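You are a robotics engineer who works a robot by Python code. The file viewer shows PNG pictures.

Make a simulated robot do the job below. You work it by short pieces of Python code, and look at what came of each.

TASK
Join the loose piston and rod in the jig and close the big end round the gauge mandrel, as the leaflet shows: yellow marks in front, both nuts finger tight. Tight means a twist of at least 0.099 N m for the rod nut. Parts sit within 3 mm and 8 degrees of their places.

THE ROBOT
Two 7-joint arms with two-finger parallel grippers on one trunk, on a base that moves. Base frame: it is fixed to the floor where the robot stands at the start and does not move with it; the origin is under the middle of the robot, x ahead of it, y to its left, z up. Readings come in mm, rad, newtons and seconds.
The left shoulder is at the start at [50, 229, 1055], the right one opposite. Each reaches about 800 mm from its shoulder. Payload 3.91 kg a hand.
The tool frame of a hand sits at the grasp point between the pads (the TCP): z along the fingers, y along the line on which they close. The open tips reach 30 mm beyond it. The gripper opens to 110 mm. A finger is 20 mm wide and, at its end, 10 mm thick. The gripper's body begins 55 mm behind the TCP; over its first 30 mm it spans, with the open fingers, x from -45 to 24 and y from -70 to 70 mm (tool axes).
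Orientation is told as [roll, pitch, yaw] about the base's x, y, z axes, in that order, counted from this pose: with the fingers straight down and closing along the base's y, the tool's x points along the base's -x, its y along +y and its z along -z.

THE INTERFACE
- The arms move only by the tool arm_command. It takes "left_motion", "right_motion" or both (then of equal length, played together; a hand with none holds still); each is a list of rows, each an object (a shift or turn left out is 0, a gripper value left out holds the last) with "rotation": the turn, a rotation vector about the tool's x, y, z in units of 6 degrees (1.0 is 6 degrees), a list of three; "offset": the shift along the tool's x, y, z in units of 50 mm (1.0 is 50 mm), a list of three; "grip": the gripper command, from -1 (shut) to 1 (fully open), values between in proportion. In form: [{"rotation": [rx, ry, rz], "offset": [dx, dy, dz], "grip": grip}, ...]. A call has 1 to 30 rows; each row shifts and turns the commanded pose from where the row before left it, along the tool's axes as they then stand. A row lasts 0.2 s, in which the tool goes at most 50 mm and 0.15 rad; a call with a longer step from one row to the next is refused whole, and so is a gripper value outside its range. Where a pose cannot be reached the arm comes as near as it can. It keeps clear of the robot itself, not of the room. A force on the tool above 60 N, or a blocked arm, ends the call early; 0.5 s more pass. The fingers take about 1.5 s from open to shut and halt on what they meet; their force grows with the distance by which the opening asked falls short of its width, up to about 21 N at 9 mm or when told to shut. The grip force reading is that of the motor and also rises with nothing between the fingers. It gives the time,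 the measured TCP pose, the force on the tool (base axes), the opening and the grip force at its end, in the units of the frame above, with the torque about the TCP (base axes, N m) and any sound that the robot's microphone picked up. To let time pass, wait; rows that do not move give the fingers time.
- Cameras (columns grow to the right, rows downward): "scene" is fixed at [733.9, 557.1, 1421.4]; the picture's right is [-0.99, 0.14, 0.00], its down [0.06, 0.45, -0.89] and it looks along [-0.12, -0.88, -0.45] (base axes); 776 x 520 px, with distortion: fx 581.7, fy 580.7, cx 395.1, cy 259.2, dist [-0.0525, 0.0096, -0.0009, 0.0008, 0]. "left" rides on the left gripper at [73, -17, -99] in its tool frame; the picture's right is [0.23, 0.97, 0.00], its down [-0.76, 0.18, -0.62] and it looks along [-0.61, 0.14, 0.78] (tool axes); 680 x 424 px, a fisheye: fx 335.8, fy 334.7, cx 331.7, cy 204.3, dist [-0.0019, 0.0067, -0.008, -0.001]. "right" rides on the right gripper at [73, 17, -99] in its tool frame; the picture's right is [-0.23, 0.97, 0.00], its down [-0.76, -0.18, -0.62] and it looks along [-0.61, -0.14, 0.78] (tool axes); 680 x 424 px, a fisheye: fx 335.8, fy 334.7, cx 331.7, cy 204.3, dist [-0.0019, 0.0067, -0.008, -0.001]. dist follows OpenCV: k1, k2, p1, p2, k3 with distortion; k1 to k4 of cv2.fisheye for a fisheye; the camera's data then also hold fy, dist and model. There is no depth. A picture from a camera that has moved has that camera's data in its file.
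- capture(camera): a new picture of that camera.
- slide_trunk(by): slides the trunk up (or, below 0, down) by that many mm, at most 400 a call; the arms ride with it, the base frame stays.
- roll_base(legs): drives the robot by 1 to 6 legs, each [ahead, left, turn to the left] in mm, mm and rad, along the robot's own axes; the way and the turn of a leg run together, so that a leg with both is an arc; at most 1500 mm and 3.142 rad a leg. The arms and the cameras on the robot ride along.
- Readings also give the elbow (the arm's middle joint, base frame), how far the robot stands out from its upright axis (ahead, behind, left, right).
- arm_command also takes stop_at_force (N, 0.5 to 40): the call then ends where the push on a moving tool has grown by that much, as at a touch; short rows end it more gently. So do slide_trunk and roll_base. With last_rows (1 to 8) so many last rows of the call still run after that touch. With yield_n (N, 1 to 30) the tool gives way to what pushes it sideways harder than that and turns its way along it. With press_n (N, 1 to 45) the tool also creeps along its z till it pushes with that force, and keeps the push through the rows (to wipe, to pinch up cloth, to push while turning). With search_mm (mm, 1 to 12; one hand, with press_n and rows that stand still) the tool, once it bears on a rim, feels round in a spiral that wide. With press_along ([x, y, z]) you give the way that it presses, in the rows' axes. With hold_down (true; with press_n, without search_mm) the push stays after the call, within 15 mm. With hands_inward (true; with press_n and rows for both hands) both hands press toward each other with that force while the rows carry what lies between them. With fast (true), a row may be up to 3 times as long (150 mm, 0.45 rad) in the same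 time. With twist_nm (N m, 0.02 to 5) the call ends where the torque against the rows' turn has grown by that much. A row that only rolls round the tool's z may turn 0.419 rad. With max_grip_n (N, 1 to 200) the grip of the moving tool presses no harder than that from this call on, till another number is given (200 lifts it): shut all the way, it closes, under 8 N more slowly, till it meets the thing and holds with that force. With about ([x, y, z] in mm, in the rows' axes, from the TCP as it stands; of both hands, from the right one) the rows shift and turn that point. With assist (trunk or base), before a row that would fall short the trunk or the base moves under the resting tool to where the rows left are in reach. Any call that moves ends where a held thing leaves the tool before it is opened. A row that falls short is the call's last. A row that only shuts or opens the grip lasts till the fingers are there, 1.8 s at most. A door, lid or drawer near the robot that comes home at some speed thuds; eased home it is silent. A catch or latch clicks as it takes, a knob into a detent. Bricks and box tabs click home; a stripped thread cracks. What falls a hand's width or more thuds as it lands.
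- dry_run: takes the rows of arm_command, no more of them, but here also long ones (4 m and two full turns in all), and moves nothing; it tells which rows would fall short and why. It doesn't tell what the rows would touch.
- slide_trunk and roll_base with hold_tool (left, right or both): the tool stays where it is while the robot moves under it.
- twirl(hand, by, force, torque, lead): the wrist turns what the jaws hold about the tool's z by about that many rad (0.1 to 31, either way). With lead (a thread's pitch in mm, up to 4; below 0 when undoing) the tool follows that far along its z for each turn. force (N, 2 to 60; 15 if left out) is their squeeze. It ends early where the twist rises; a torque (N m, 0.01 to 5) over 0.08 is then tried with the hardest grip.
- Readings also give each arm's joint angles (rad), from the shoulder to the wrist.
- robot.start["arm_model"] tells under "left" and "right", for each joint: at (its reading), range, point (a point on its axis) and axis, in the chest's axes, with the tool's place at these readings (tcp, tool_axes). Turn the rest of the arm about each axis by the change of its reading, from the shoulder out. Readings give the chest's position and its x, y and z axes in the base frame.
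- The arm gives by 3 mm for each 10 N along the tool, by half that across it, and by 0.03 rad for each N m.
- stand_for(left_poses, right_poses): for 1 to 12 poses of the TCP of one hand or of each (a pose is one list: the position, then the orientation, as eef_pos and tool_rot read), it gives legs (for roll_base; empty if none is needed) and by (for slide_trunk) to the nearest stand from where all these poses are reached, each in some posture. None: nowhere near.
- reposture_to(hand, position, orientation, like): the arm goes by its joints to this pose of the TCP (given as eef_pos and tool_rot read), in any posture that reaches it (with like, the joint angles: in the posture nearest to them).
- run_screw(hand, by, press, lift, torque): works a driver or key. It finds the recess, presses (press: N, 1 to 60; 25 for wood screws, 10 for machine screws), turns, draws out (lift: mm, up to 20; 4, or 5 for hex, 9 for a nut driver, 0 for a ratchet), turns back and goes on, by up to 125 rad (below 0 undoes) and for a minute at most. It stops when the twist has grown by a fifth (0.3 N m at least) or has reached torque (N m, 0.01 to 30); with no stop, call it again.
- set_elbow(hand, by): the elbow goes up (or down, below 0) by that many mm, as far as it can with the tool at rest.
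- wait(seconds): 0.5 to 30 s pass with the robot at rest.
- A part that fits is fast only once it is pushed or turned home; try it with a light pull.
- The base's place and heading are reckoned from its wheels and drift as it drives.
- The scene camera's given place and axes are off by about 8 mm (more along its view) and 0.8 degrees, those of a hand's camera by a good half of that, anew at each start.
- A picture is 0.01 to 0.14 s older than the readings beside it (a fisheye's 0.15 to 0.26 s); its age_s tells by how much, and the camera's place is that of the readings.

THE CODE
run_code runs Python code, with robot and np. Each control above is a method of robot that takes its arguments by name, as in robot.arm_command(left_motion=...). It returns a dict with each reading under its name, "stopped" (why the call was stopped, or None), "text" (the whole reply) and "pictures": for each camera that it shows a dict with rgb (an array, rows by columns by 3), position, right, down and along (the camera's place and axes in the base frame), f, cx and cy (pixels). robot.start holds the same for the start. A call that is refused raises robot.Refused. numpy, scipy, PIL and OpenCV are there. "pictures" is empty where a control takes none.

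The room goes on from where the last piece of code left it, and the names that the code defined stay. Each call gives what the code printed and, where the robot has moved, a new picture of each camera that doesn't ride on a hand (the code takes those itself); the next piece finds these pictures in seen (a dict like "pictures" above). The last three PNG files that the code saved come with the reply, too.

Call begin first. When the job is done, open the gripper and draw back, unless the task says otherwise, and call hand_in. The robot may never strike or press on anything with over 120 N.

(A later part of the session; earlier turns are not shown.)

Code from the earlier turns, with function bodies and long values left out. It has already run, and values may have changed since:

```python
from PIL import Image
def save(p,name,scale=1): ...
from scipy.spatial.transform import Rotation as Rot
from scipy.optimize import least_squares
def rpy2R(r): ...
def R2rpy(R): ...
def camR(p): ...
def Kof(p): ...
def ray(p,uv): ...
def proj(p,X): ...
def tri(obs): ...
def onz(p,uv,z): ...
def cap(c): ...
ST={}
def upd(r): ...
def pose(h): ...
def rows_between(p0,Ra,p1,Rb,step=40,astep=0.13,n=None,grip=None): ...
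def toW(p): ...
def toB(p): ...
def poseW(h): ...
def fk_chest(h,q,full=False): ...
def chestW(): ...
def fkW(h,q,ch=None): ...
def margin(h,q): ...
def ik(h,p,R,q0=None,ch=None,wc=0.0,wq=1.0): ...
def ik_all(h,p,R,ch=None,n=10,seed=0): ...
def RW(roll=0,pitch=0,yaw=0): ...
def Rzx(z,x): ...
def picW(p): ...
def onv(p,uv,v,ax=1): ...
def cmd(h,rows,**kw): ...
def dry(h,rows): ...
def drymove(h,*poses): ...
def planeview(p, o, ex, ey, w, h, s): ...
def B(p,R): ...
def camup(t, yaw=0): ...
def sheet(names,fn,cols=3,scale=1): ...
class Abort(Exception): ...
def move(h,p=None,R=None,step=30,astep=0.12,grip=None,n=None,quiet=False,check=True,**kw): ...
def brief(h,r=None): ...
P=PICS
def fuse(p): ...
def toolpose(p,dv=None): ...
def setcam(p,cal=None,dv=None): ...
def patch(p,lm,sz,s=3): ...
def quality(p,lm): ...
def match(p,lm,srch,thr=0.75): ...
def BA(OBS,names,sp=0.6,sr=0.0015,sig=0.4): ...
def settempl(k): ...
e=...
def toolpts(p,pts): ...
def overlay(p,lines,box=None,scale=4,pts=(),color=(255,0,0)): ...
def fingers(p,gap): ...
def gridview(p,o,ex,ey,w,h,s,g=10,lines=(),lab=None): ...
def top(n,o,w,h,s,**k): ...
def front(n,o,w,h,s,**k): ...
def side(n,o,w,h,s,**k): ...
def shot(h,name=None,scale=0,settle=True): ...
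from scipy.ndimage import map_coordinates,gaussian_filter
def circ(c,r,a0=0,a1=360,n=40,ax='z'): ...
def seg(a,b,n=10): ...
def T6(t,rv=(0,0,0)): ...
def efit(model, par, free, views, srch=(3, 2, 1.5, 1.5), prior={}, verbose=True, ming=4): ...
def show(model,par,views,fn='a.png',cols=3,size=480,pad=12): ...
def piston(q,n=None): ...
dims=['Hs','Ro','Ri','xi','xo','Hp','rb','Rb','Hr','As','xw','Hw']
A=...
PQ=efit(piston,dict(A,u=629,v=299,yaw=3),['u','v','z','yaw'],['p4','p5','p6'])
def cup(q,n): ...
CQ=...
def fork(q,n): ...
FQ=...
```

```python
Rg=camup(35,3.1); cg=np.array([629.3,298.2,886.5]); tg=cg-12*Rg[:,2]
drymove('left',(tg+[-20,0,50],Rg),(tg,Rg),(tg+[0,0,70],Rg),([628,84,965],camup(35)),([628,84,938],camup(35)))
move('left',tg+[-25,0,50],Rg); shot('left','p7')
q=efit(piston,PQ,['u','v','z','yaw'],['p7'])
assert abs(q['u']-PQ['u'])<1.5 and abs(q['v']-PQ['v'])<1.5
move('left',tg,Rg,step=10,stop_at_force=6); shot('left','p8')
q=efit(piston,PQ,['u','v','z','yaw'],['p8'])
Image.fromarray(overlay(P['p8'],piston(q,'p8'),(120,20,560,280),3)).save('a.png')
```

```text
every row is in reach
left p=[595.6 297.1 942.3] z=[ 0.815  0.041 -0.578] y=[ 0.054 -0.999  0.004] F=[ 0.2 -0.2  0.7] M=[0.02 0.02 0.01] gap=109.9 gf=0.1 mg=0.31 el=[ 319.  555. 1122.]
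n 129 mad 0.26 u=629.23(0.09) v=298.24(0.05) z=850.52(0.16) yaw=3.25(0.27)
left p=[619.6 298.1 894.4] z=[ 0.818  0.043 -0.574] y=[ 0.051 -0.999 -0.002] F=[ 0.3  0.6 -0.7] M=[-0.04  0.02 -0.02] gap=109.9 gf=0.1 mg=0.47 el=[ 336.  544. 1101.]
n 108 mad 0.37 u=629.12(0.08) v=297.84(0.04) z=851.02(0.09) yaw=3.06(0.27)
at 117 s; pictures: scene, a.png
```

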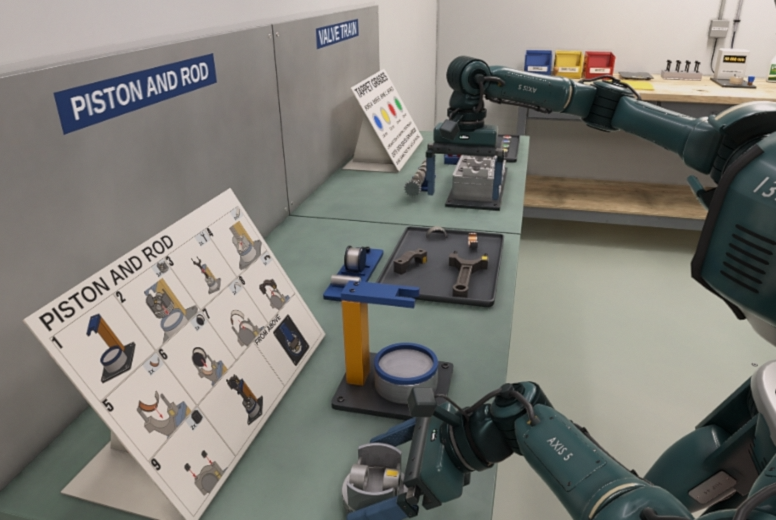

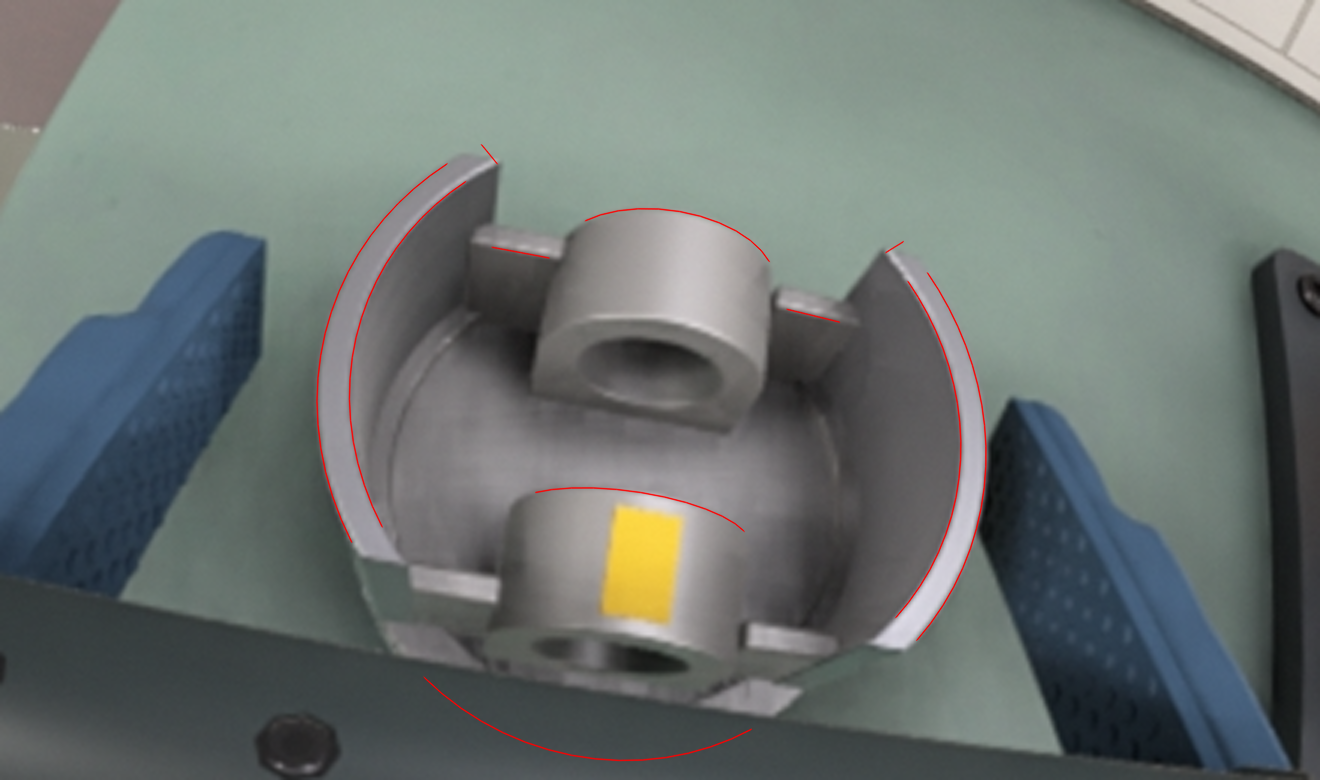

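```python
def gv(mm): return float(np.clip(mm/55-1,-1,1))
def grip(h,mm,n=1,**kw):
    r=cmd(h,[{'grip':gv(mm)}]*n,**kw); brief(h,r); return r
grip('left',86); grip('left',0)
shot('left','p9')
PQ['Rb']=15.5
def piston2(q,n=None):
    T=T6([q['u'],q['v'],q['z']],[q.get('rx',0),q.get('ry',0),q['yaw']]); L=[]
    for s in(0,180):
        L+=[circ([0,0,q['Hs']],q['Ro'],s+52,s+128,20),circ([0,0,q['Hs']],q['Ri'],s+52,s+128,20)]
    L+=[circ([x,0,q['Hp']],q['Rb'],35,145,12,'x') for x in(q['xo'],-q['xi'],q['xi'])]
    L+=[circ([q['xi'],0,q['Hp']],q['rb'],20,160,14,'x')]
    for s in(1,-1):
        L.append(seg([q['xw'],s*17,q['Hw']],[q['xw'],s*25,q['Hw']],5))
    return [T(l) for l in L]
PQ.update(rx=0,ry=0)
q9=efit(piston2,PQ,['u','v','z','yaw','Rb','xi','xo','xw','Ro','Ri'],['p9'],prior={'z':(850.5,0.3)})
move('left',poseW('left')[0]+[0,0,75],step=10)
shot('left','p10')
d=toolpose(P['p10'])[0]-toolpose(P['p9'])[0]
q10=efit(piston2,dict(q9,u=q9['u']+d[0],v=q9['v']+d[1],z=q9['z']+d[2]),['u','v','z','yaw'],['p10']); print(d)
sheet([overlay(P[n],piston2(q,n),(170,40,520,270),2) for n,q in(('p9',q9),('p10',q10))],'a.png',2)
```

```text
left p=[619.5 298.1 894.3] z=[ 0.818  0.043 -0.574] y=[ 0.051 -0.999 -0.002] F=[-0.1 -0.5 -0.5] M=[ 0.01  0.   -0.01] gap=86.0 gf=0.1 mg=0.47 el=[ 336.  544. 1101.] {'left_mean force': [-0.11, 0.34, 0.02], 'right_mean force': [-0.1, 0.16, 0.01]}
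left p=[619.5 298.1 894.3] z=[ 0.818  0.043 -0.574] y=[ 0.051 -0.999 -0.002] F=[-0.1 -0.1  0.4] M=[-0.04 -0.   -0.01] gap=81.6 gf=20.8 mg=0.47 el=[ 336.  544. 1101.] {'left_mean force': [0.02, 0.15, 0.03], 'right_mean force': [-0.09, 0.08, -0.19]}
n 134 mad 0.13 u=629.38(0.25) v=298.67(0.07) z=850.52(0.49) yaw=3.00(0.22) Rb=15.47(0.14) xi=11.74(0.08) xo=29.01(0.22) xw=23.14(0.13) Ro=40.85(0.19) Ri=37.34(0.18)
left p=[617.8 298.6 968.5] z=[ 0.816  0.043 -0.576] y=[ 0.052 -0.999 -0.001] F=[-0.6  0.3 -4. ] M=[ 0.02  0.04 -0.03] gap=81.6 gf=20.7 mg=0.35 el=[ 333.  553. 1138.]
n 136 mad 0.16 u=628.92(0.05) v=299.99(0.03) z=924.36(0.08) yaw=3.02(0.22)
[-0.446  1.309 73.863]
at 122 s; pictures: scene, a.png
```

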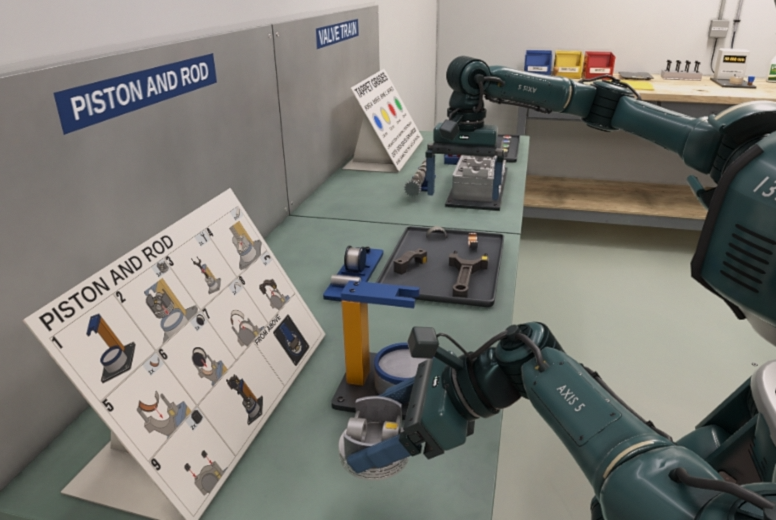

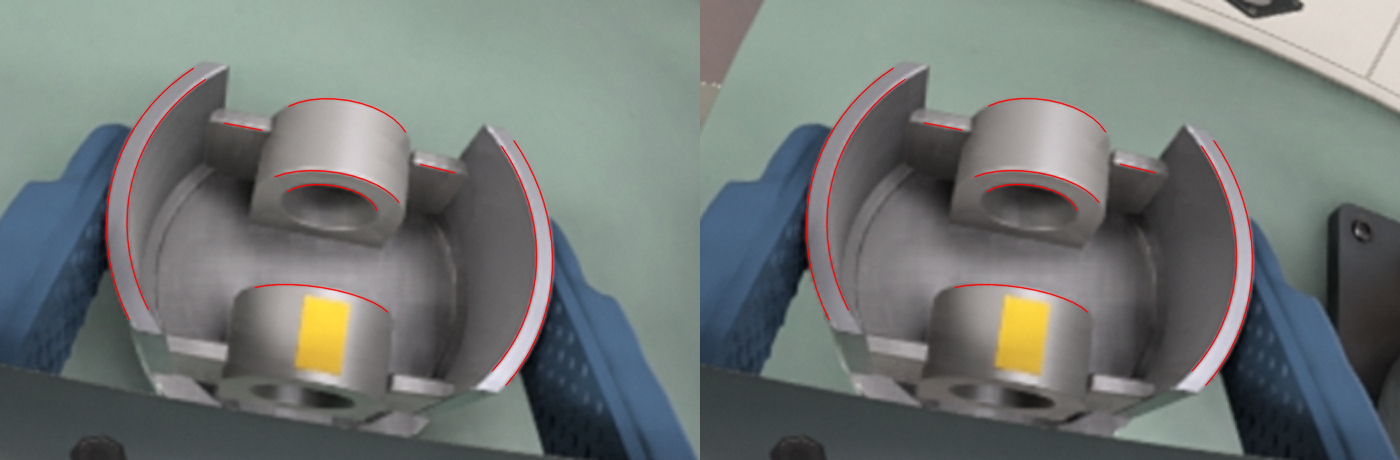

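```python
def inhand(p,t,R):
    tp,Rp=toolpose(p); return Rp.T@(np.array(t)-tp),Rp.T@R
def tcp_for(rel,t,R):
    Rt=R@rel[1].T; return np.array(t,float)-Rt@rel[0],Rt
def Rz(d): return Rot.from_euler('z',np.radians(d)).as_matrix()
relP=inhand(P['p9'],[q9['u'],q9['v'],q9['z']],Rz(3.1)); print(relP)
move('left',*tcp_for(relP,[560,250,925],Rz(0)))
move('left',*tcp_for(relP,[560,84,925],Rz(0)))
shot('left','p11')
move('left',*tcp_for(relP,[637.7,84,915],Rz(0)),step=15,stop_at_force=8)
shot('left','p12')
sheet([overlay(P[n],cup(CQ,n)+fork(FQ,n),(60,0,620,300),2.4) for n in('p11','p12')],'a.png',1)
```

```text
(array([-29.593,   0.129,  33.485]), array([[ 0.574, -0.004,  0.819],
       [-0.002, -1.   , -0.003],
       [ 0.819, -0.   , -0.574]]))
left p=[550.1 248.6 968.2] z=[ 0.82   0.001 -0.573] y=[-0.001 -1.    -0.003] F=[ 0.2 -0.5 -3.6] M=[-0.01  0.04 -0.02] gap=81.6 gf=20.8 mg=0.13 el=[ 345.  540. 1122.]
left p=[550.1  83.1 967.2] z=[ 0.819 -0.001 -0.573] y=[-0.005 -1.    -0.006] F=[ 0.6 -0.4 -2.8] M=[-0.02  0.02 -0.01] gap=81.6 gf=21.7 mg=0.27 el=[ 442.  378. 1090.]
left p=[626.5  85.9 959.4] z=[ 0.818  0.005 -0.575] y=[ 0.002 -1.    -0.006] F=[-0.2 -0.2 -4.6] M=[-0.05  0.07  0.03] gap=81.6 gf=20.6 mg=0.50 el=[ 442.  383. 1094.]
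at 129 s; pictures: scene, a.png
```

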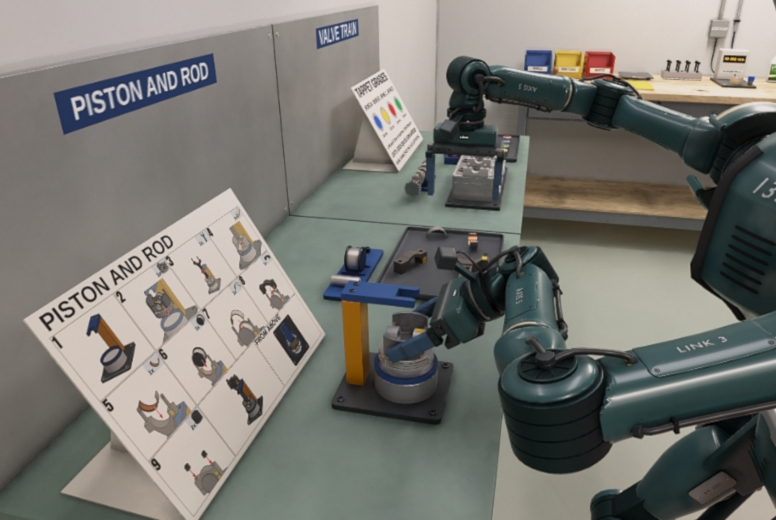

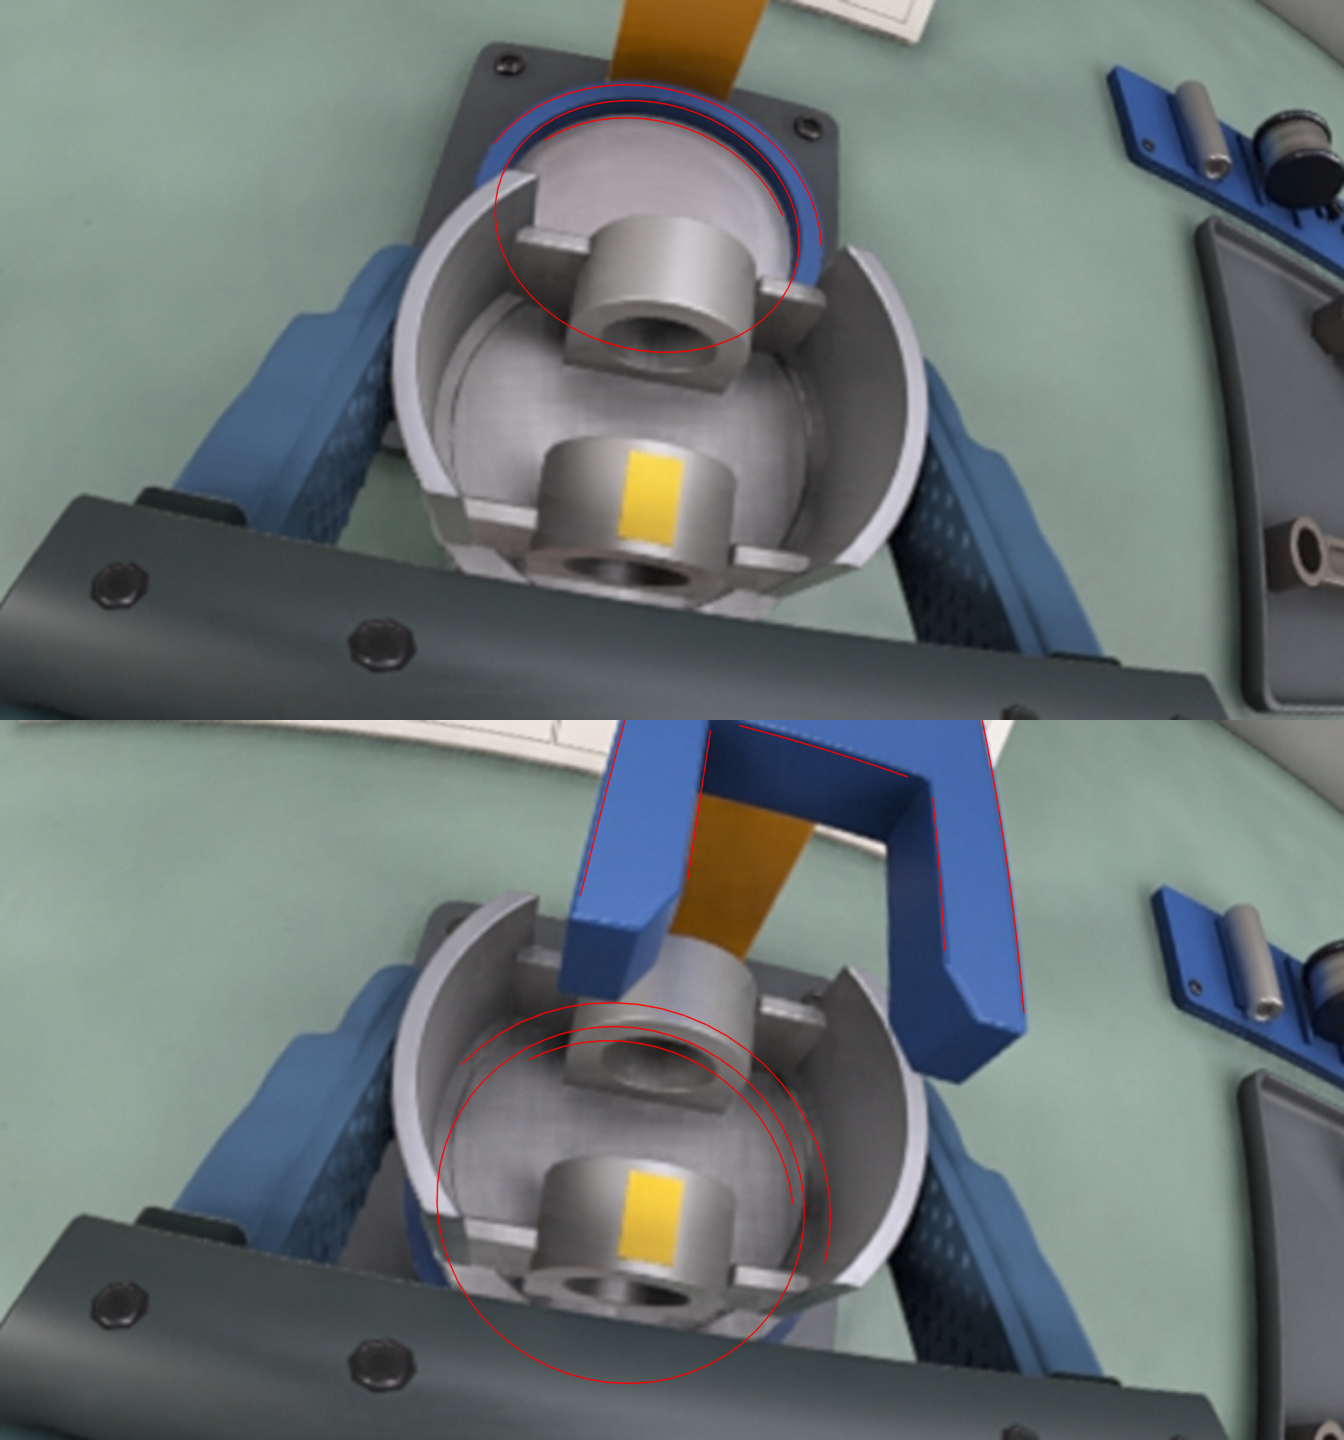

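```python
def nudge(h,d=(0,0,0),rot=(0,0,0),step=5,n=None,quiet=False,about=None,**kw):
    p0,Ra=poseW(h); dR=Rot.from_rotvec(np.radians(rot)).as_matrix(); p1=p0+np.array(d,float)
    if about is not None: p1=p1+dR@(p0-about)-(p0-about)
    rows=rows_between(p0,Ra,p1,dR@Ra,step,0.05,n,kw.pop('grip',None))
    for i in range(0,len(rows),30):
        r=cmd(h,rows[i:i+30],**kw)
        if r['stopped']: break
    if not quiet or r['stopped']: brief(h,r)
    return r
def held(p,rel):
    t,R=toolpose(p); return t+R@rel[0],R@rel[1]
def force(h,s=0.6):
    r=upd(robot.wait(seconds=s)); return toW(r.get(h+'_mean force',r[h+'_wrist_force']))
f=efit(fork,FQ,['u','v','z','yaw'],['p12'],srch=(4,2,1.5))
t,R=held(P['p12'],relP); print(t,np.degrees(Rot.from_matrix(R).as_rotvec()))
err=np.array([f['u']-13.03,f['v'],f['z']-116.9])-t; print(err)
nudge('left',[err[0],err[1],err[2]+4])
shot('left','p13')
f=efit(fork,FQ,['u','v','z','yaw'],['p13'],srch=(4,2,1.5))
t,R=held(P['p13'],relP); print(t,np.degrees(Rot.from_matrix(R).as_rotvec()))
err=np.array([f['u']-13.03,f['v'],f['z']-116.9])-t; print(err,force('left'))
```

```text
n 36 mad 0.31 u=650.49(0.19) v=84.46(0.10) z=1020.68(0.12) yaw=0.03(0.26)
[636.808  86.489 915.877] [0.203 0.116 0.265]
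[  0.651  -2.026 -12.098]
left p=[627.4  83.5 951.3] z=[ 0.819  0.006 -0.574] y=[ 0.002 -1.    -0.006] F=[-0.2 -0.4 -4.3] M=[0.   0.   0.04] gap=81.6 gf=20.9 mg=0.51 el=[ 442.  379. 1089.]
n 16 mad 0.28 u=653.27(15.41) v=83.81(0.28) z=1020.43(0.44) yaw=0.21(0.65)
[638.283  84.224 907.702] [0.19  0.072 0.28 ]
[ 1.958 -0.414 -4.172] [ 0.18  -0.359 -3.46 ]
at 131 s; pictures: scene
```

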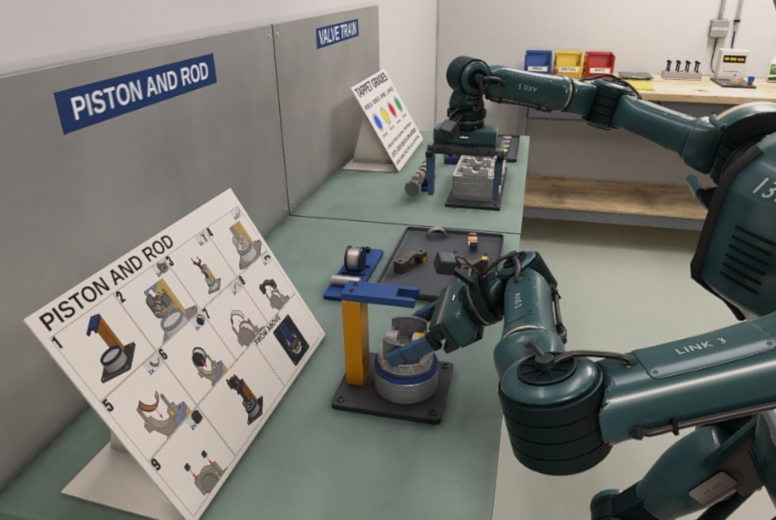

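```python
def heldnow(h,rel):
    t,R=poseW(h); return t+R@rel[0],R@rel[1]
r=nudge('left',[-0.2,-0.3,-16],step=1.0,stop_at_force=5)
print(heldnow('left',relP)[0],force('left'))
```

```text
left p=[626.6  83.  938.9] z=[ 0.817  0.005 -0.576] y=[ 0.002 -1.    -0.006] F=[-0.3  0.2 -2.8] M=[-0.02  0.05  0.  ] gap=81.6 gf=21.4 mg=0.52 el=[ 441.  379. 1085.] STOPPED: stopped in row 16 (left hand): the force on the tool changed by as much as was asked; the commanded pose now lies on the row's line, as far along as the tool got {'stopped in row 16 (left hand)': "the force on the tool changed by as much as was asked; the commanded pose now lies on the row's line, as far along as the tool got"}
[636.965  83.186 895.423] [ 0.883 -0.294 -3.05 ]
at 135 s; pictures: scene
```

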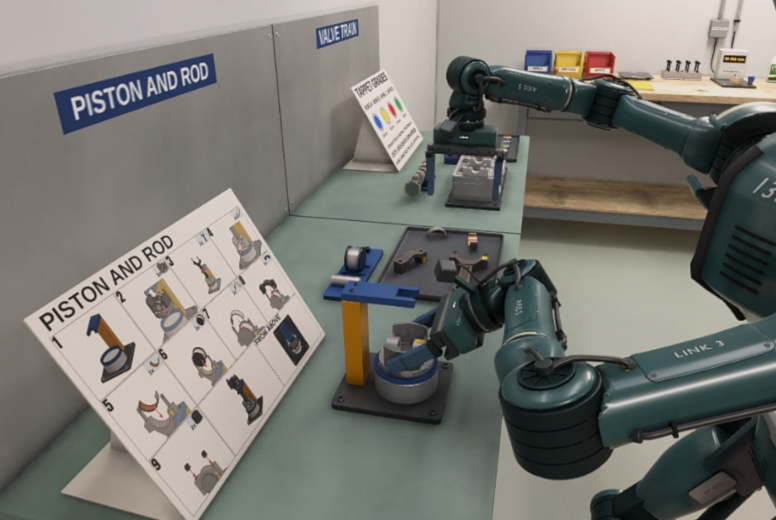

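```python
nudge('left',[0.3,0.2,-0.8],rot=(0,0,-0.2)); print(force('left'))
grip('left',90); grip('left',110)
nudge('left',[-30,0,8],step=10); shot('left','p14')
nudge('left',[-40,0,0],step=10); shot('left','p15')
move('left',[540,84,960],camup(20)); shot('left','p16')
PJ=dict(q9,u=637.7,v=84,z=895,yaw=0)
for n in['p14','p15','p16']: efit(piston,PJ,['u','v','z','yaw'],[n])
PJ=efit(piston,PJ,['u','v','z','yaw'],['p14','p15','p16'])
show(piston,PJ,['p14','p15','p16'],pad=25)
```

```text
left p=[626.6  83.  938.8] z=[ 0.818  0.004 -0.575] y=[ 0.002 -1.    -0.004] F=[-0.1  0.3 -0.6] M=[-0.06  0.01  0.03] gap=81.6 gf=20.3 mg=0.52 el=[ 441.  379. 1085.]
[ 0.155  0.798 -1.25 ]
left p=[627.5  83.2 937.7] z=[ 0.819  0.002 -0.574] y=[ 0.001 -1.    -0.002] F=[-0.  -0.5 -0.2] M=[-0.03 -0.    0.02] gap=89.6 gf=0.0 mg=0.52 el=[ 440.  377. 1085.] {'left_mean force': [0.01, 0.3, 0.74], 'right_mean force': [-0.05, -0.11, -0.09]}
left p=[627.5  83.2 937.7] z=[ 0.819  0.002 -0.574] y=[ 0.001 -1.    -0.002] F=[ 0.8  0.6 -0.4] M=[-0.   -0.02 -0.02] gap=109.4 gf=0.0 mg=0.52 el=[ 440.  377. 1085.] {'left_mean force': [-0.02, 0.25, 0.15], 'right_mean force': [-0.36, 0.07, 0.14]}
left p=[596.5  82.7 945.3] z=[ 0.819  0.002 -0.574] y=[ 0.001 -1.    -0.002] F=[-0.8  0.4 -0.1] M=[-0.02  0.02 -0.05] gap=109.4 gf=0.1 mg=0.43 el=[ 442.  382. 1084.]
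left p=[556.7  83.1 945.9] z=[ 0.819  0.002 -0.574] y=[ 0.001 -1.    -0.002] F=[0.9 0.4 1. ] M=[0.02 0.01 0.01] gap=109.4 gf=0.2 mg=0.31 el=[ 439.  381. 1077.]
left p=[540.   84.7 959.8] z=[ 0.939 -0.005 -0.345] y=[-0.005 -1.     0.001] F=[-0.7  0.2  0.2] M=[ 0.01 -0.04 -0.02] gap=109.4 gf=0.1 mg=0.19 el=[ 442.  372. 1072.]
n 163 mad 0.24 u=637.62(0.06) v=83.10(0.03) z=895.23(0.09) yaw=0.24(0.18)
n 143 mad 0.25 u=637.71(0.12) v=83.49(0.05) z=894.78(0.14) yaw=0.12(0.20)
n 167 mad 0.25 u=637.70(0.20) v=83.16(0.06) z=895.24(0.14) yaw=0.24(0.22)
n 471 mad 0.3 u=637.62(0.06) v=83.22(0.03) z=895.13(0.07) yaw=0.09(0.12)
at 143 s; pictures: scene, a.png
```

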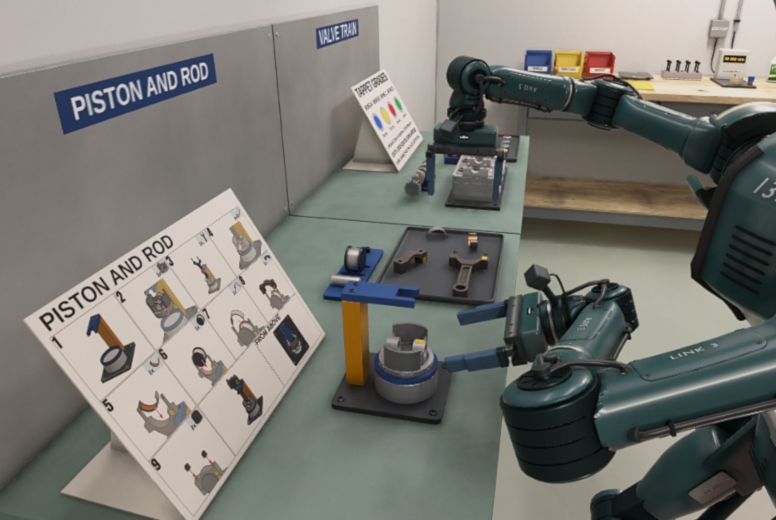

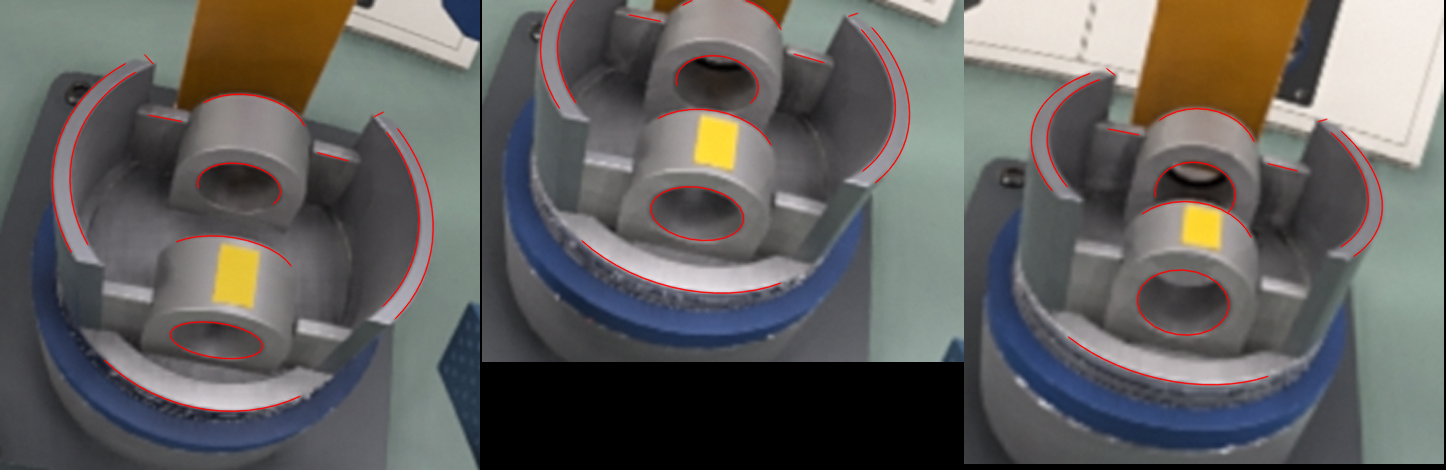

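```python
ims=[]
for n,q in(('p9',q9),('p14',PJ),('p4',PQ)):
    R=Rz(q['yaw']); o=np.array([q['u'],q['v'],q['z']])+R@[11.75,0,30]
    ims.append(gridview(P[n],o,R@[0,-1,0]+[0.02,0,0]*np.array(q['yaw']<1),[0,0,-1],50,50,9,g=5,lab=f"{n} z0={q['z']:.1f}"))
ims.append(front('p16',[PJ['u']-29,PJ['v'],925],50,50,9,g=5))
ims.append(front('p16',[PJ['u']+11.75,PJ['v'],925],50,50,9,g=5))
ims.append(front('p15',[PJ['u']-29,PJ['v'],925],50,50,9,g=5))
sheet(ims,'a.png',3)
```

```text
at 143 s; pictures: a.png
```

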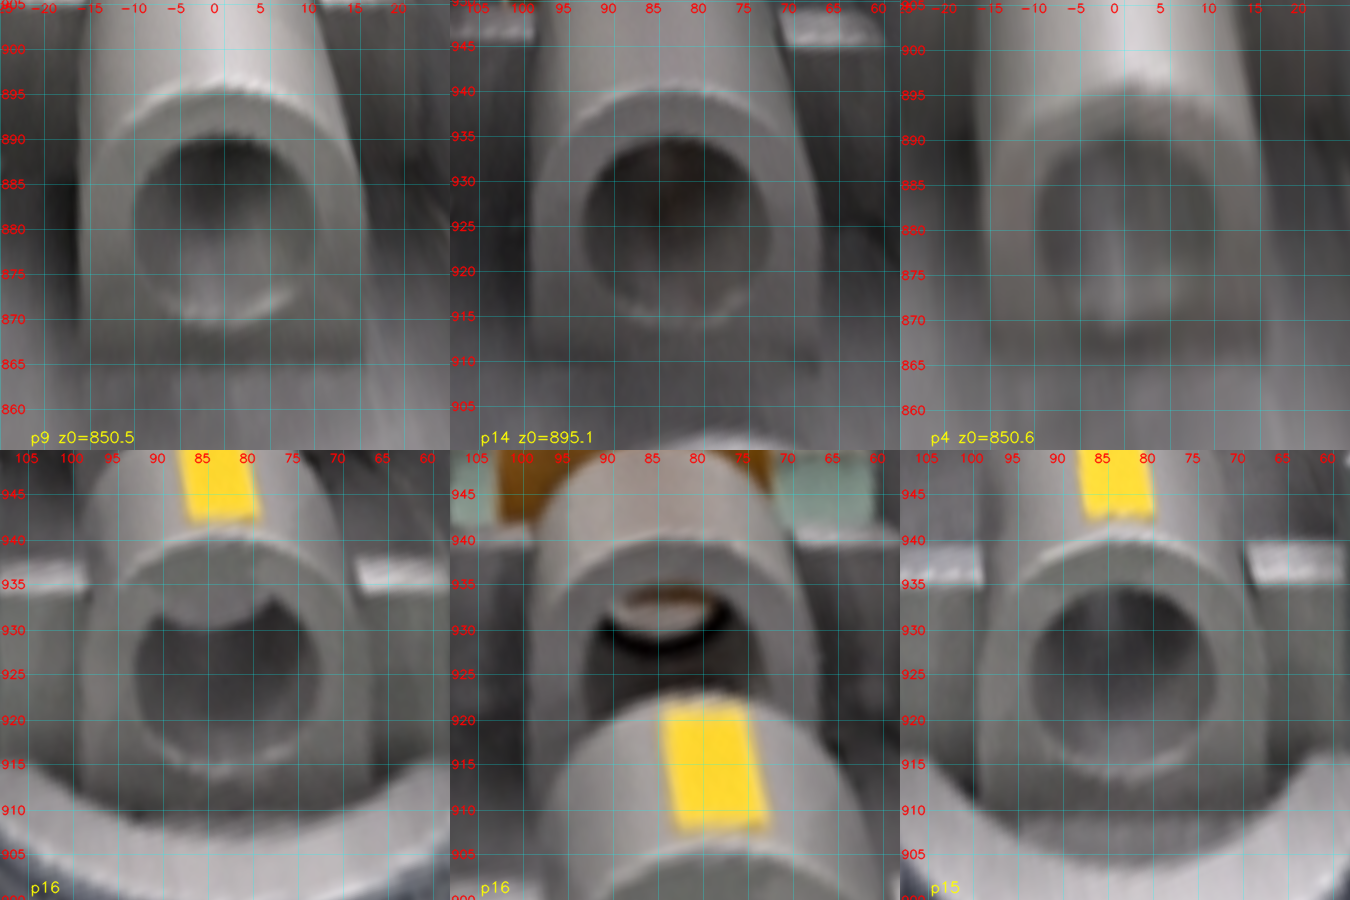

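```python
move('left',[550,200,990],camup(40,-20))
move('left',[630,235,1000],camup(45,-85))
def simpath(h,q,poses,n=6,p0=None):
    p0,Ra,_=fkW(h,q)
    for p,R in poses:
        rv=Rot.from_matrix(Ra.T@R).as_rotvec(); worst=9;emax=0;ez=1e9
        for s in np.linspace(0,1,n+1)[1:]:
            q,e=ik(h,p0+s*(np.array(p)-p0),Ra@Rot.from_rotvec(rv*s).as_matrix(),q,wc=3); worst=min(worst,margin(h,q).min());emax=max(emax,e)
        print('  ',np.round(p),q.round(2),'mg',round(worst,2),'err',round(emax,1),'el',fkW(h,q)[2][3].round()); p0,Ra=np.array(p,float),R
    return q
qn=np.array(ST['right_joint angles']); print(qn)
qf=qn.copy(); qf[4]+=np.pi; qf[5]*=-1; qf[6]=-1.0
qf,e=ik('right',np.array([560,-250,1060.]),RW(0,0,90),qf,wc=3); print(qf,e)
simpath('right',qf,[([592,-246,885],RW(0,0,90)),([592,-246,1000],RW(0,0,90)),([560,-150,1020],camup(0)),([550,84,995],camup(0)),([616,84,992],camup(0)),([616,84,959],camup(0))])
shot('left','o1'); save(P['o1'],'a.png',1.5)
```

```text
left p=[550.8 200.3 990.6] z=[ 0.718 -0.268 -0.643] y=[-0.35  -0.937  0.001] F=[-0.4  0.9  0.7] M=[ 0.02 -0.02  0.02] gap=109.4 gf=0.1 mg=0.16 el=[ 350.  539. 1160.]
Traceback (most recent call last):
  File "code30", line 3, in <module>
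    move('left',[630,235,1000],camup(45,-85))
    ~~~~^^^^^^^^^^^^^^^^^^^^^^^^^^^^^^^^^^^^^
  File "code13", line 10, in move
    if 'every row is in reach' not in t: raise Abort(t)
                                         ^^^^^^^^^^^^^^
Abort: left hand would fall short: row 6, 7, 8, 9, 10 (row 6: joint 7 at its end (1 is at the shoulder); short by 8.0 mm and 0.105 rad; another posture of the arm reaches the last pose; with assist the robot looks for a place from which the rows are in reach)
at 144 s; pictures: scene
```

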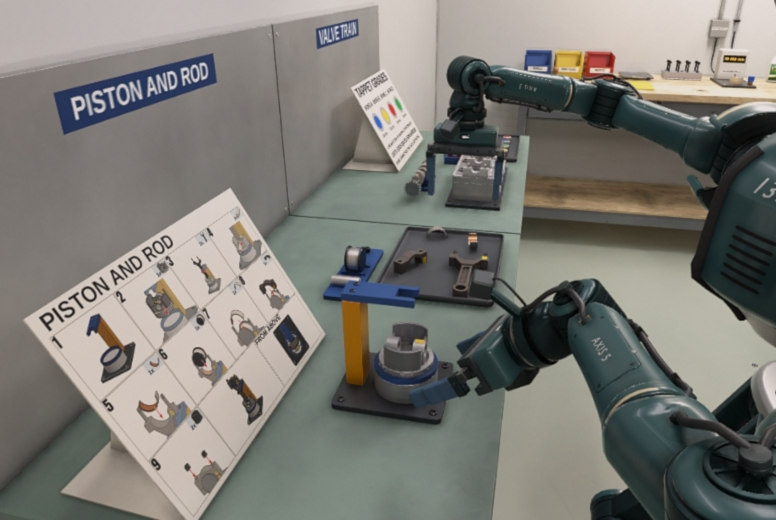

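```python
move('left',[600,270,1050],RW(0,0,-150))
move('left',[655,200,1060],RW(0,0,-90))
def simpath(h,q,poses,n=6,p0=None):
    p0,Ra,_=fkW(h,q)
    for p,R in poses:
        rv=Rot.from_matrix(Ra.T@R).as_rotvec(); worst=9;emax=0;ez=1e9
        for s in np.linspace(0,1,n+1)[1:]:
            q,e=ik(h,p0+s*(np.array(p)-p0),Ra@Rot.from_rotvec(rv*s).as_matrix(),q,wc=3); worst=min(worst,margin(h,q).min());emax=max(emax,e)
        print('  ',np.round(p),q.round(2),'mg',round(worst,2),'err',round(emax,1),'el',fkW(h,q)[2][3].round()); p0,Ra=np.array(p,float),R
    return q
qn=np.array(ST['right_joint angles']); print(qn)
qf=qn.copy(); qf[4]+=np.pi; qf[5]*=-1; qf[6]=-1.0
qf,e=ik('right',np.array([560,-250,1060.]),RW(0,0,90),qf,wc=3); print(qf,e)
simpath('right',qf,[([592,-246,885],RW(0,0,90)),([592,-246,1000],RW(0,0,90)),([560,-150,1020],camup(0)),([550,84,995],camup(0)),([616,84,992],camup(0)),([616,84,959],camup(0))])
shot('left','o1'); save(P['o1'],'a.png',1.5)
```

```text
left p=[ 599.7  271.1 1049.9] z=[-0.003 -0.002 -1.   ] y=[ 0.503 -0.864  0.   ] F=[-0.3  0.2  0.3] M=[-0.02 -0.03 -0.03] gap=109.4 gf=0.3 mg=0.35 el=[ 398.  494. 1211.]
left p=[ 654.9  199.8 1061.3] z=[-0.     0.008 -1.   ] y=[1.    0.004 0.   ] F=[ 1.1  0.1 -0.5] M=[-0.05 -0.02  0.04] gap=109.4 gf=0.0 mg=0.36 el=[ 440.  409. 1226.]
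[ 1.714  0.969 -1.464  1.552 -1.492  1.792 -0.969]
[ 2.137  1.037 -2.06   1.752  1.845 -1.532 -0.925] 0.0007456936666950338
   [ 592 -246  885] [ 1.7   0.93 -2.07  1.6   1.64 -1.18 -0.93] mg 0.5 err 0.0 el [ 357. -395. 1188.]
   [ 592 -246 1000] [ 1.92  0.97 -1.99  1.64  1.76 -1.43 -0.95] mg 0.51 err 0.0 el [ 339. -403. 1228.]
   [ 560 -150 1020] [ 1.41  1.08 -2.07  2.39 -0.6  -1.44 -1.21] mg 0.1 err 0.0 el [ 316. -422. 1135.]
   [550  84 995] [ 0.58  0.22 -1.32  2.   -0.9  -1.51 -1.89] mg 0.14 err 0.0 el [ 329. -205.  917.]
   [616  84 992] [ 0.67  0.2  -1.24  1.83 -0.8  -1.37 -1.82] mg 0.52 err 0.0 el [ 352. -201.  933.]
   [616  84 959] [ 0.63  0.21 -1.27  1.76 -0.86 -1.33 -1.74] mg 0.61 err 0.0 el [ 343. -203.  927.]
at 150 s; pictures: scene, a.png
```

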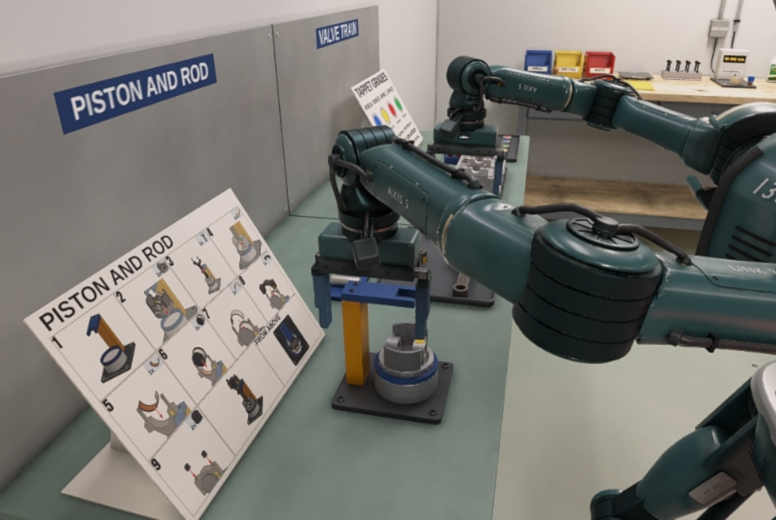

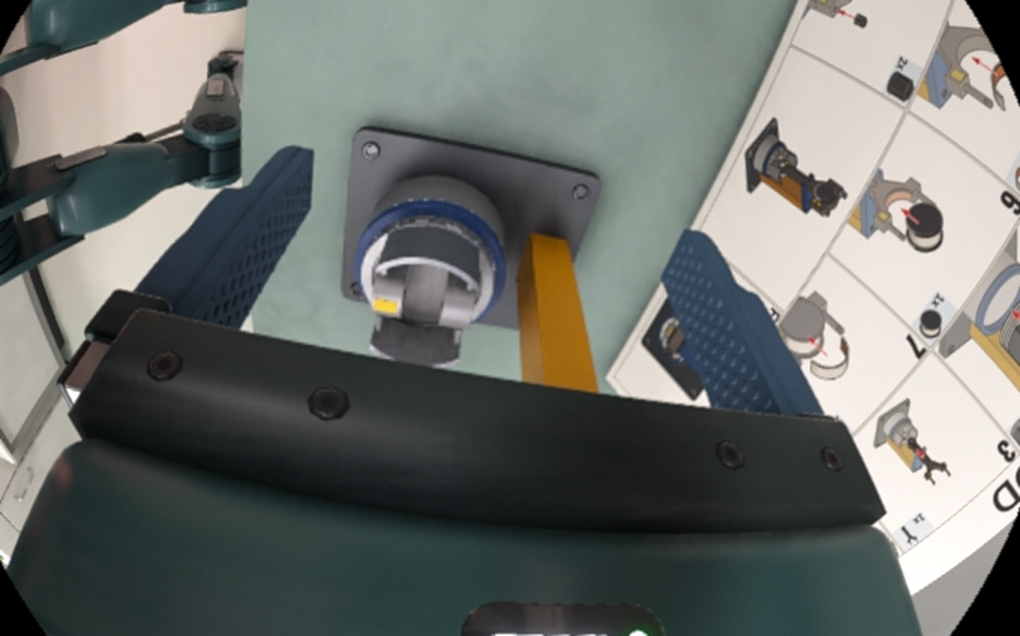

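```python
def repost(h,p,R,like=None):
    b=B(p,R); kw={} if like is None else {'like':[float(x) for x in like]}
    r=upd(robot.reposture_to(hand=h,position=[float(x) for x in b[:3]],orientation=[float(x) for x in b[3:]],**kw)); brief(h,r); print(np.round(ST[h+'_joint angles'],2)); return r
repost('right',[560,-250,1080],RW(0,0,90),qf)
move('right',[592,-270,990],RW(0,0,90)); shot('right','d1')
def rod(q,n=None):
    # local: z along the rod from the small end's centre, x through it (yellow face at -x), y across
    R=Rot.from_rotvec(np.radians([q.get('rx',0),q.get('ry',0),q.get('rz',0)])).as_matrix()@q['R0']; t=np.array([q['u'],q['v'],q['z']]); L=[]
    f=-q['th']
    parts=q.get('parts','sbk')
    if 's' in parts: L+=[circ([f,0,0],q['rs'],0,360,30,'x'),circ([f,0,0],q['Rs'],150,390,24,'x')]
    if 'b' in parts:
        L+=[circ([f,0,q['L']],q['rB'],185,355,24,'x')]
        for s in(1,-1): L+=[seg([f,s*q['W'],q['L']-16],[f,s*q['W'],q['L']-2],6),seg([f,s*28,q['L']],[f,s*40,q['L']],5)]
    if 'k' in parts:
        for s in(1,-1): L+=[seg([-q['ts'],s*q['ws'],q.get('k0',20)],[-q['ts'],s*q['ws'],q.get('k1',98)],20)]
    return [l@R.T+t for l in L]
R0rod=np.array([[0,0,-1.],[1,0,0],[0,-1,0]]).T; print(np.linalg.det(R0rod))
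RQ=dict(R0=R0rod,u=592.2,v=-211.6,z=865,rx=0,ry=0,rz=0,th=11,rs=10.3,Rs=15,L=148,rB=25.5,W=42,ts=7,ws=10.5)
RQ=efit(rod,RQ,['u','v','z','rz','rs','Rs','L','rB','W','ts','ws'],['cr1','cr2','cr3','cr6','cr12','cr13','cr14','cr15','cr16'],srch=(2,1.5,1.5))
q=efit(rod,dict(RQ,parts='sk'),['u','v','rz'],['d1'])
Image.fromarray(overlay(P['d1'],rod(RQ),None,2)).save('a.png')
```

```text
right p=[ 559.5 -250.8 1079.6] z=[ 0.002  0.    -1.   ] y=[-1.    -0.    -0.002] F=[-1.  -0.1  0.1] M=[-0.02  0.02 -0.01] gap=110.1 gf=0.2 mg=0.40 el=[ 312. -414. 1258.]
[ 2.11  1.04 -1.97  1.74  1.84 -1.61 -0.92]
right p=[ 592.1 -269.4  990.6] z=[ 0.  0. -1.] y=[-1.    -0.001  0.   ] F=[0.4 0.4 0.5] M=[ 0.   -0.01 -0.04] gap=110.1 gf=0.1 mg=0.54 el=[ 330. -409. 1224.]
1.0
n 1254 mad 0.13 u=592.07(0.03) v=-211.78(0.04) z=864.79(0.05) rz=0.06(0.02) rs=10.16(0.03) Rs=14.88(0.04) L=147.79(0.07) rB=25.24(0.05) W=42.00(0.05) ts=7.26(0.09) ws=10.49(0.03)
n 94 mad 0.12 u=591.87(0.08) v=-211.49(0.10) rz=0.06(0.08)
at 156 s; pictures: scene, a.png
```

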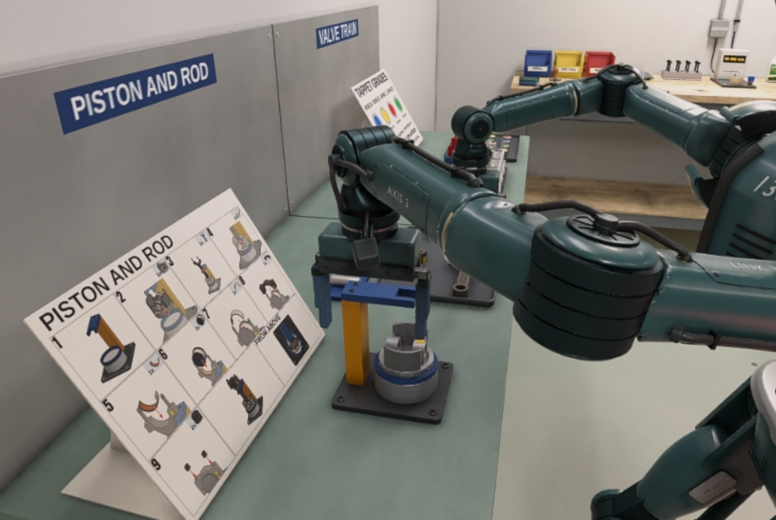

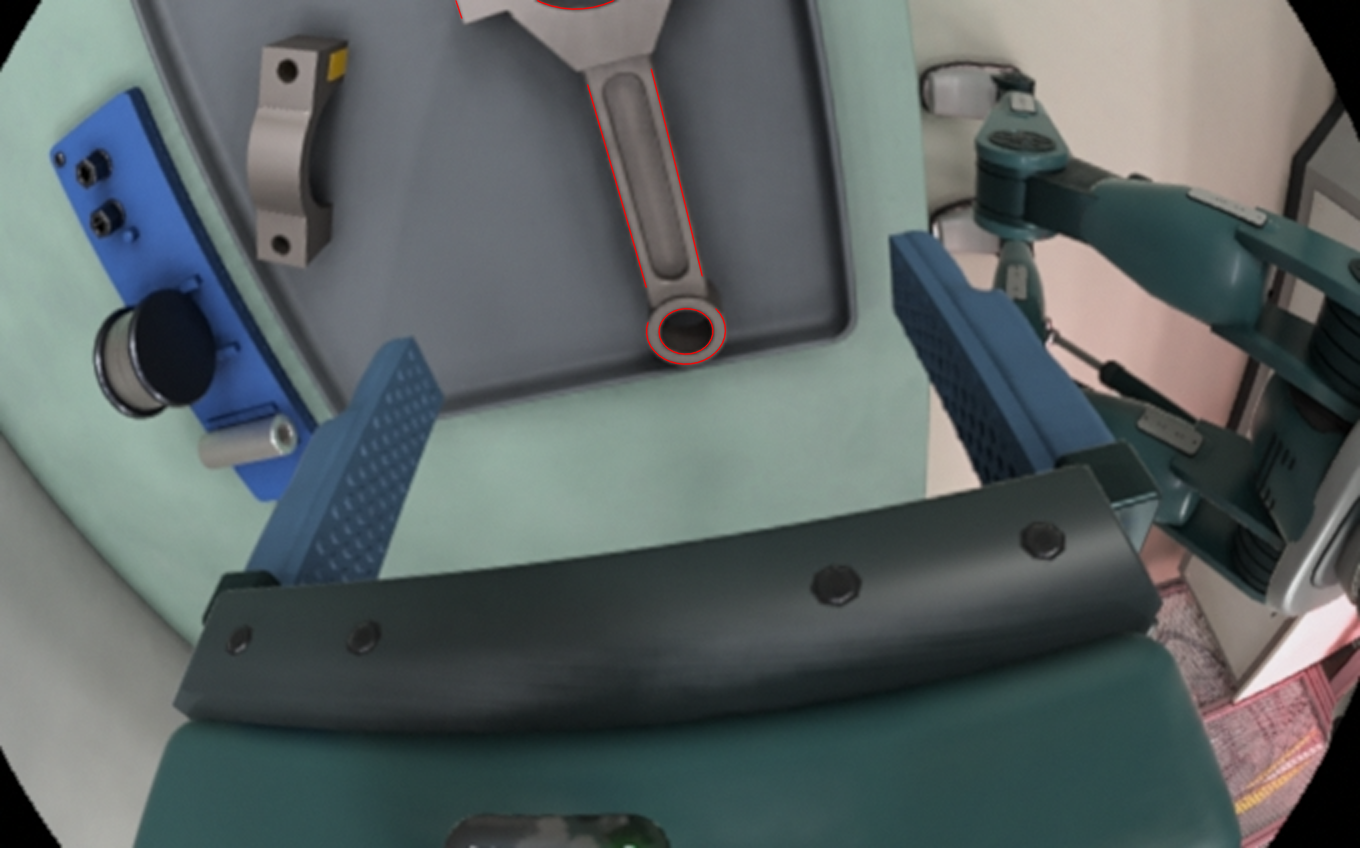

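```python
move('right',[592,-246.8,925],RW(0,0,90),grip=gv(48)); shot('right','d2')
q=efit(rod,dict(RQ,parts='sk'),['u','v','rz'],['d2'])
assert abs(q['u']-592)<2 and abs(q['v']+211.7)<2
t,R=toolpose(P['d2']); 
nudge('right',np.array([q['u'],q['v']-35,886.3])-t,step=4,stop_at_force=6)
grip('right',26); grip('right',0)
shot('right','d3')
q3=efit(rod,dict(RQ,parts='sk',k0=55),['u','v','rz'],['d3'])
nudge('right',[0,0,12],step=2); print(force('right'))
shot('right','d4')
sheet([overlay(P[n],rod(dict(q3,z=q3['z']+dz)),(140,0,520,300),1.8) for n,dz in(('d3',0),('d4',toolpose(P['d4'])[0][2]-toolpose(P['d3'])[0][2]))],'a.png',2)
```

```text
right p=[ 591.5 -246.4  925.1] z=[-0.004  0.006 -1.   ] y=[-1.     0.002  0.004] F=[ 0.2 -1.2  0.9] M=[0.01 0.   0.  ] gap=47.9 gf=0.0 mg=0.47 el=[ 347. -396. 1206.]
n 92 mad 0.13 u=592.03(0.06) v=-210.48(0.09) rz=-0.02(0.06)
right p=[ 593.6 -245.6  885.4] z=[-0.004  0.004 -1.   ] y=[-1.    -0.     0.004] F=[-0.2 -0.2 -0.3] M=[-0.01 -0.   -0.04] gap=47.9 gf=0.0 mg=0.47 el=[ 359. -394. 1192.]
right p=[ 593.5 -245.7  885.4] z=[-0.004  0.004 -1.   ] y=[-1.    -0.     0.004] F=[-1.   0.1 -0.2] M=[0. 0. 0.] gap=25.6 gf=0.0 mg=0.47 el=[ 359. -394. 1192.] {'left_mean force': [0.17, -0.12, 0.22], 'right_mean force': [0.08, -0.08, 0.29]}
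right p=[ 593.4 -245.7  885.4] z=[-0.004  0.004 -1.   ] y=[-1.     0.002  0.004] F=[-1.1 -0.3  1.8] M=[-0.01 -0.05 -0.03] gap=21.4 gf=20.6 mg=0.47 el=[ 359. -394. 1192.] {'left_mean force': [-0.1, -0.28, 0.2], 'right_mean force': [-0.41, 0.04, -0.05]}
n 74 mad 0.13 u=593.26(0.08) v=-211.85(0.09) rz=-0.49(0.06)
right p=[ 595.  -246.1  898.7] z=[-0.001  0.002 -1.   ] y=[-1.    -0.     0.001] F=[ 0.4 -0.3 -4.3] M=[ 0.24 -0.01  0.02] gap=21.4 gf=21.3 mg=0.48 el=[ 360. -394. 1195.]
[ 0.473 -0.033 -4.05 ]
at 165 s; pictures: scene, a.png
```

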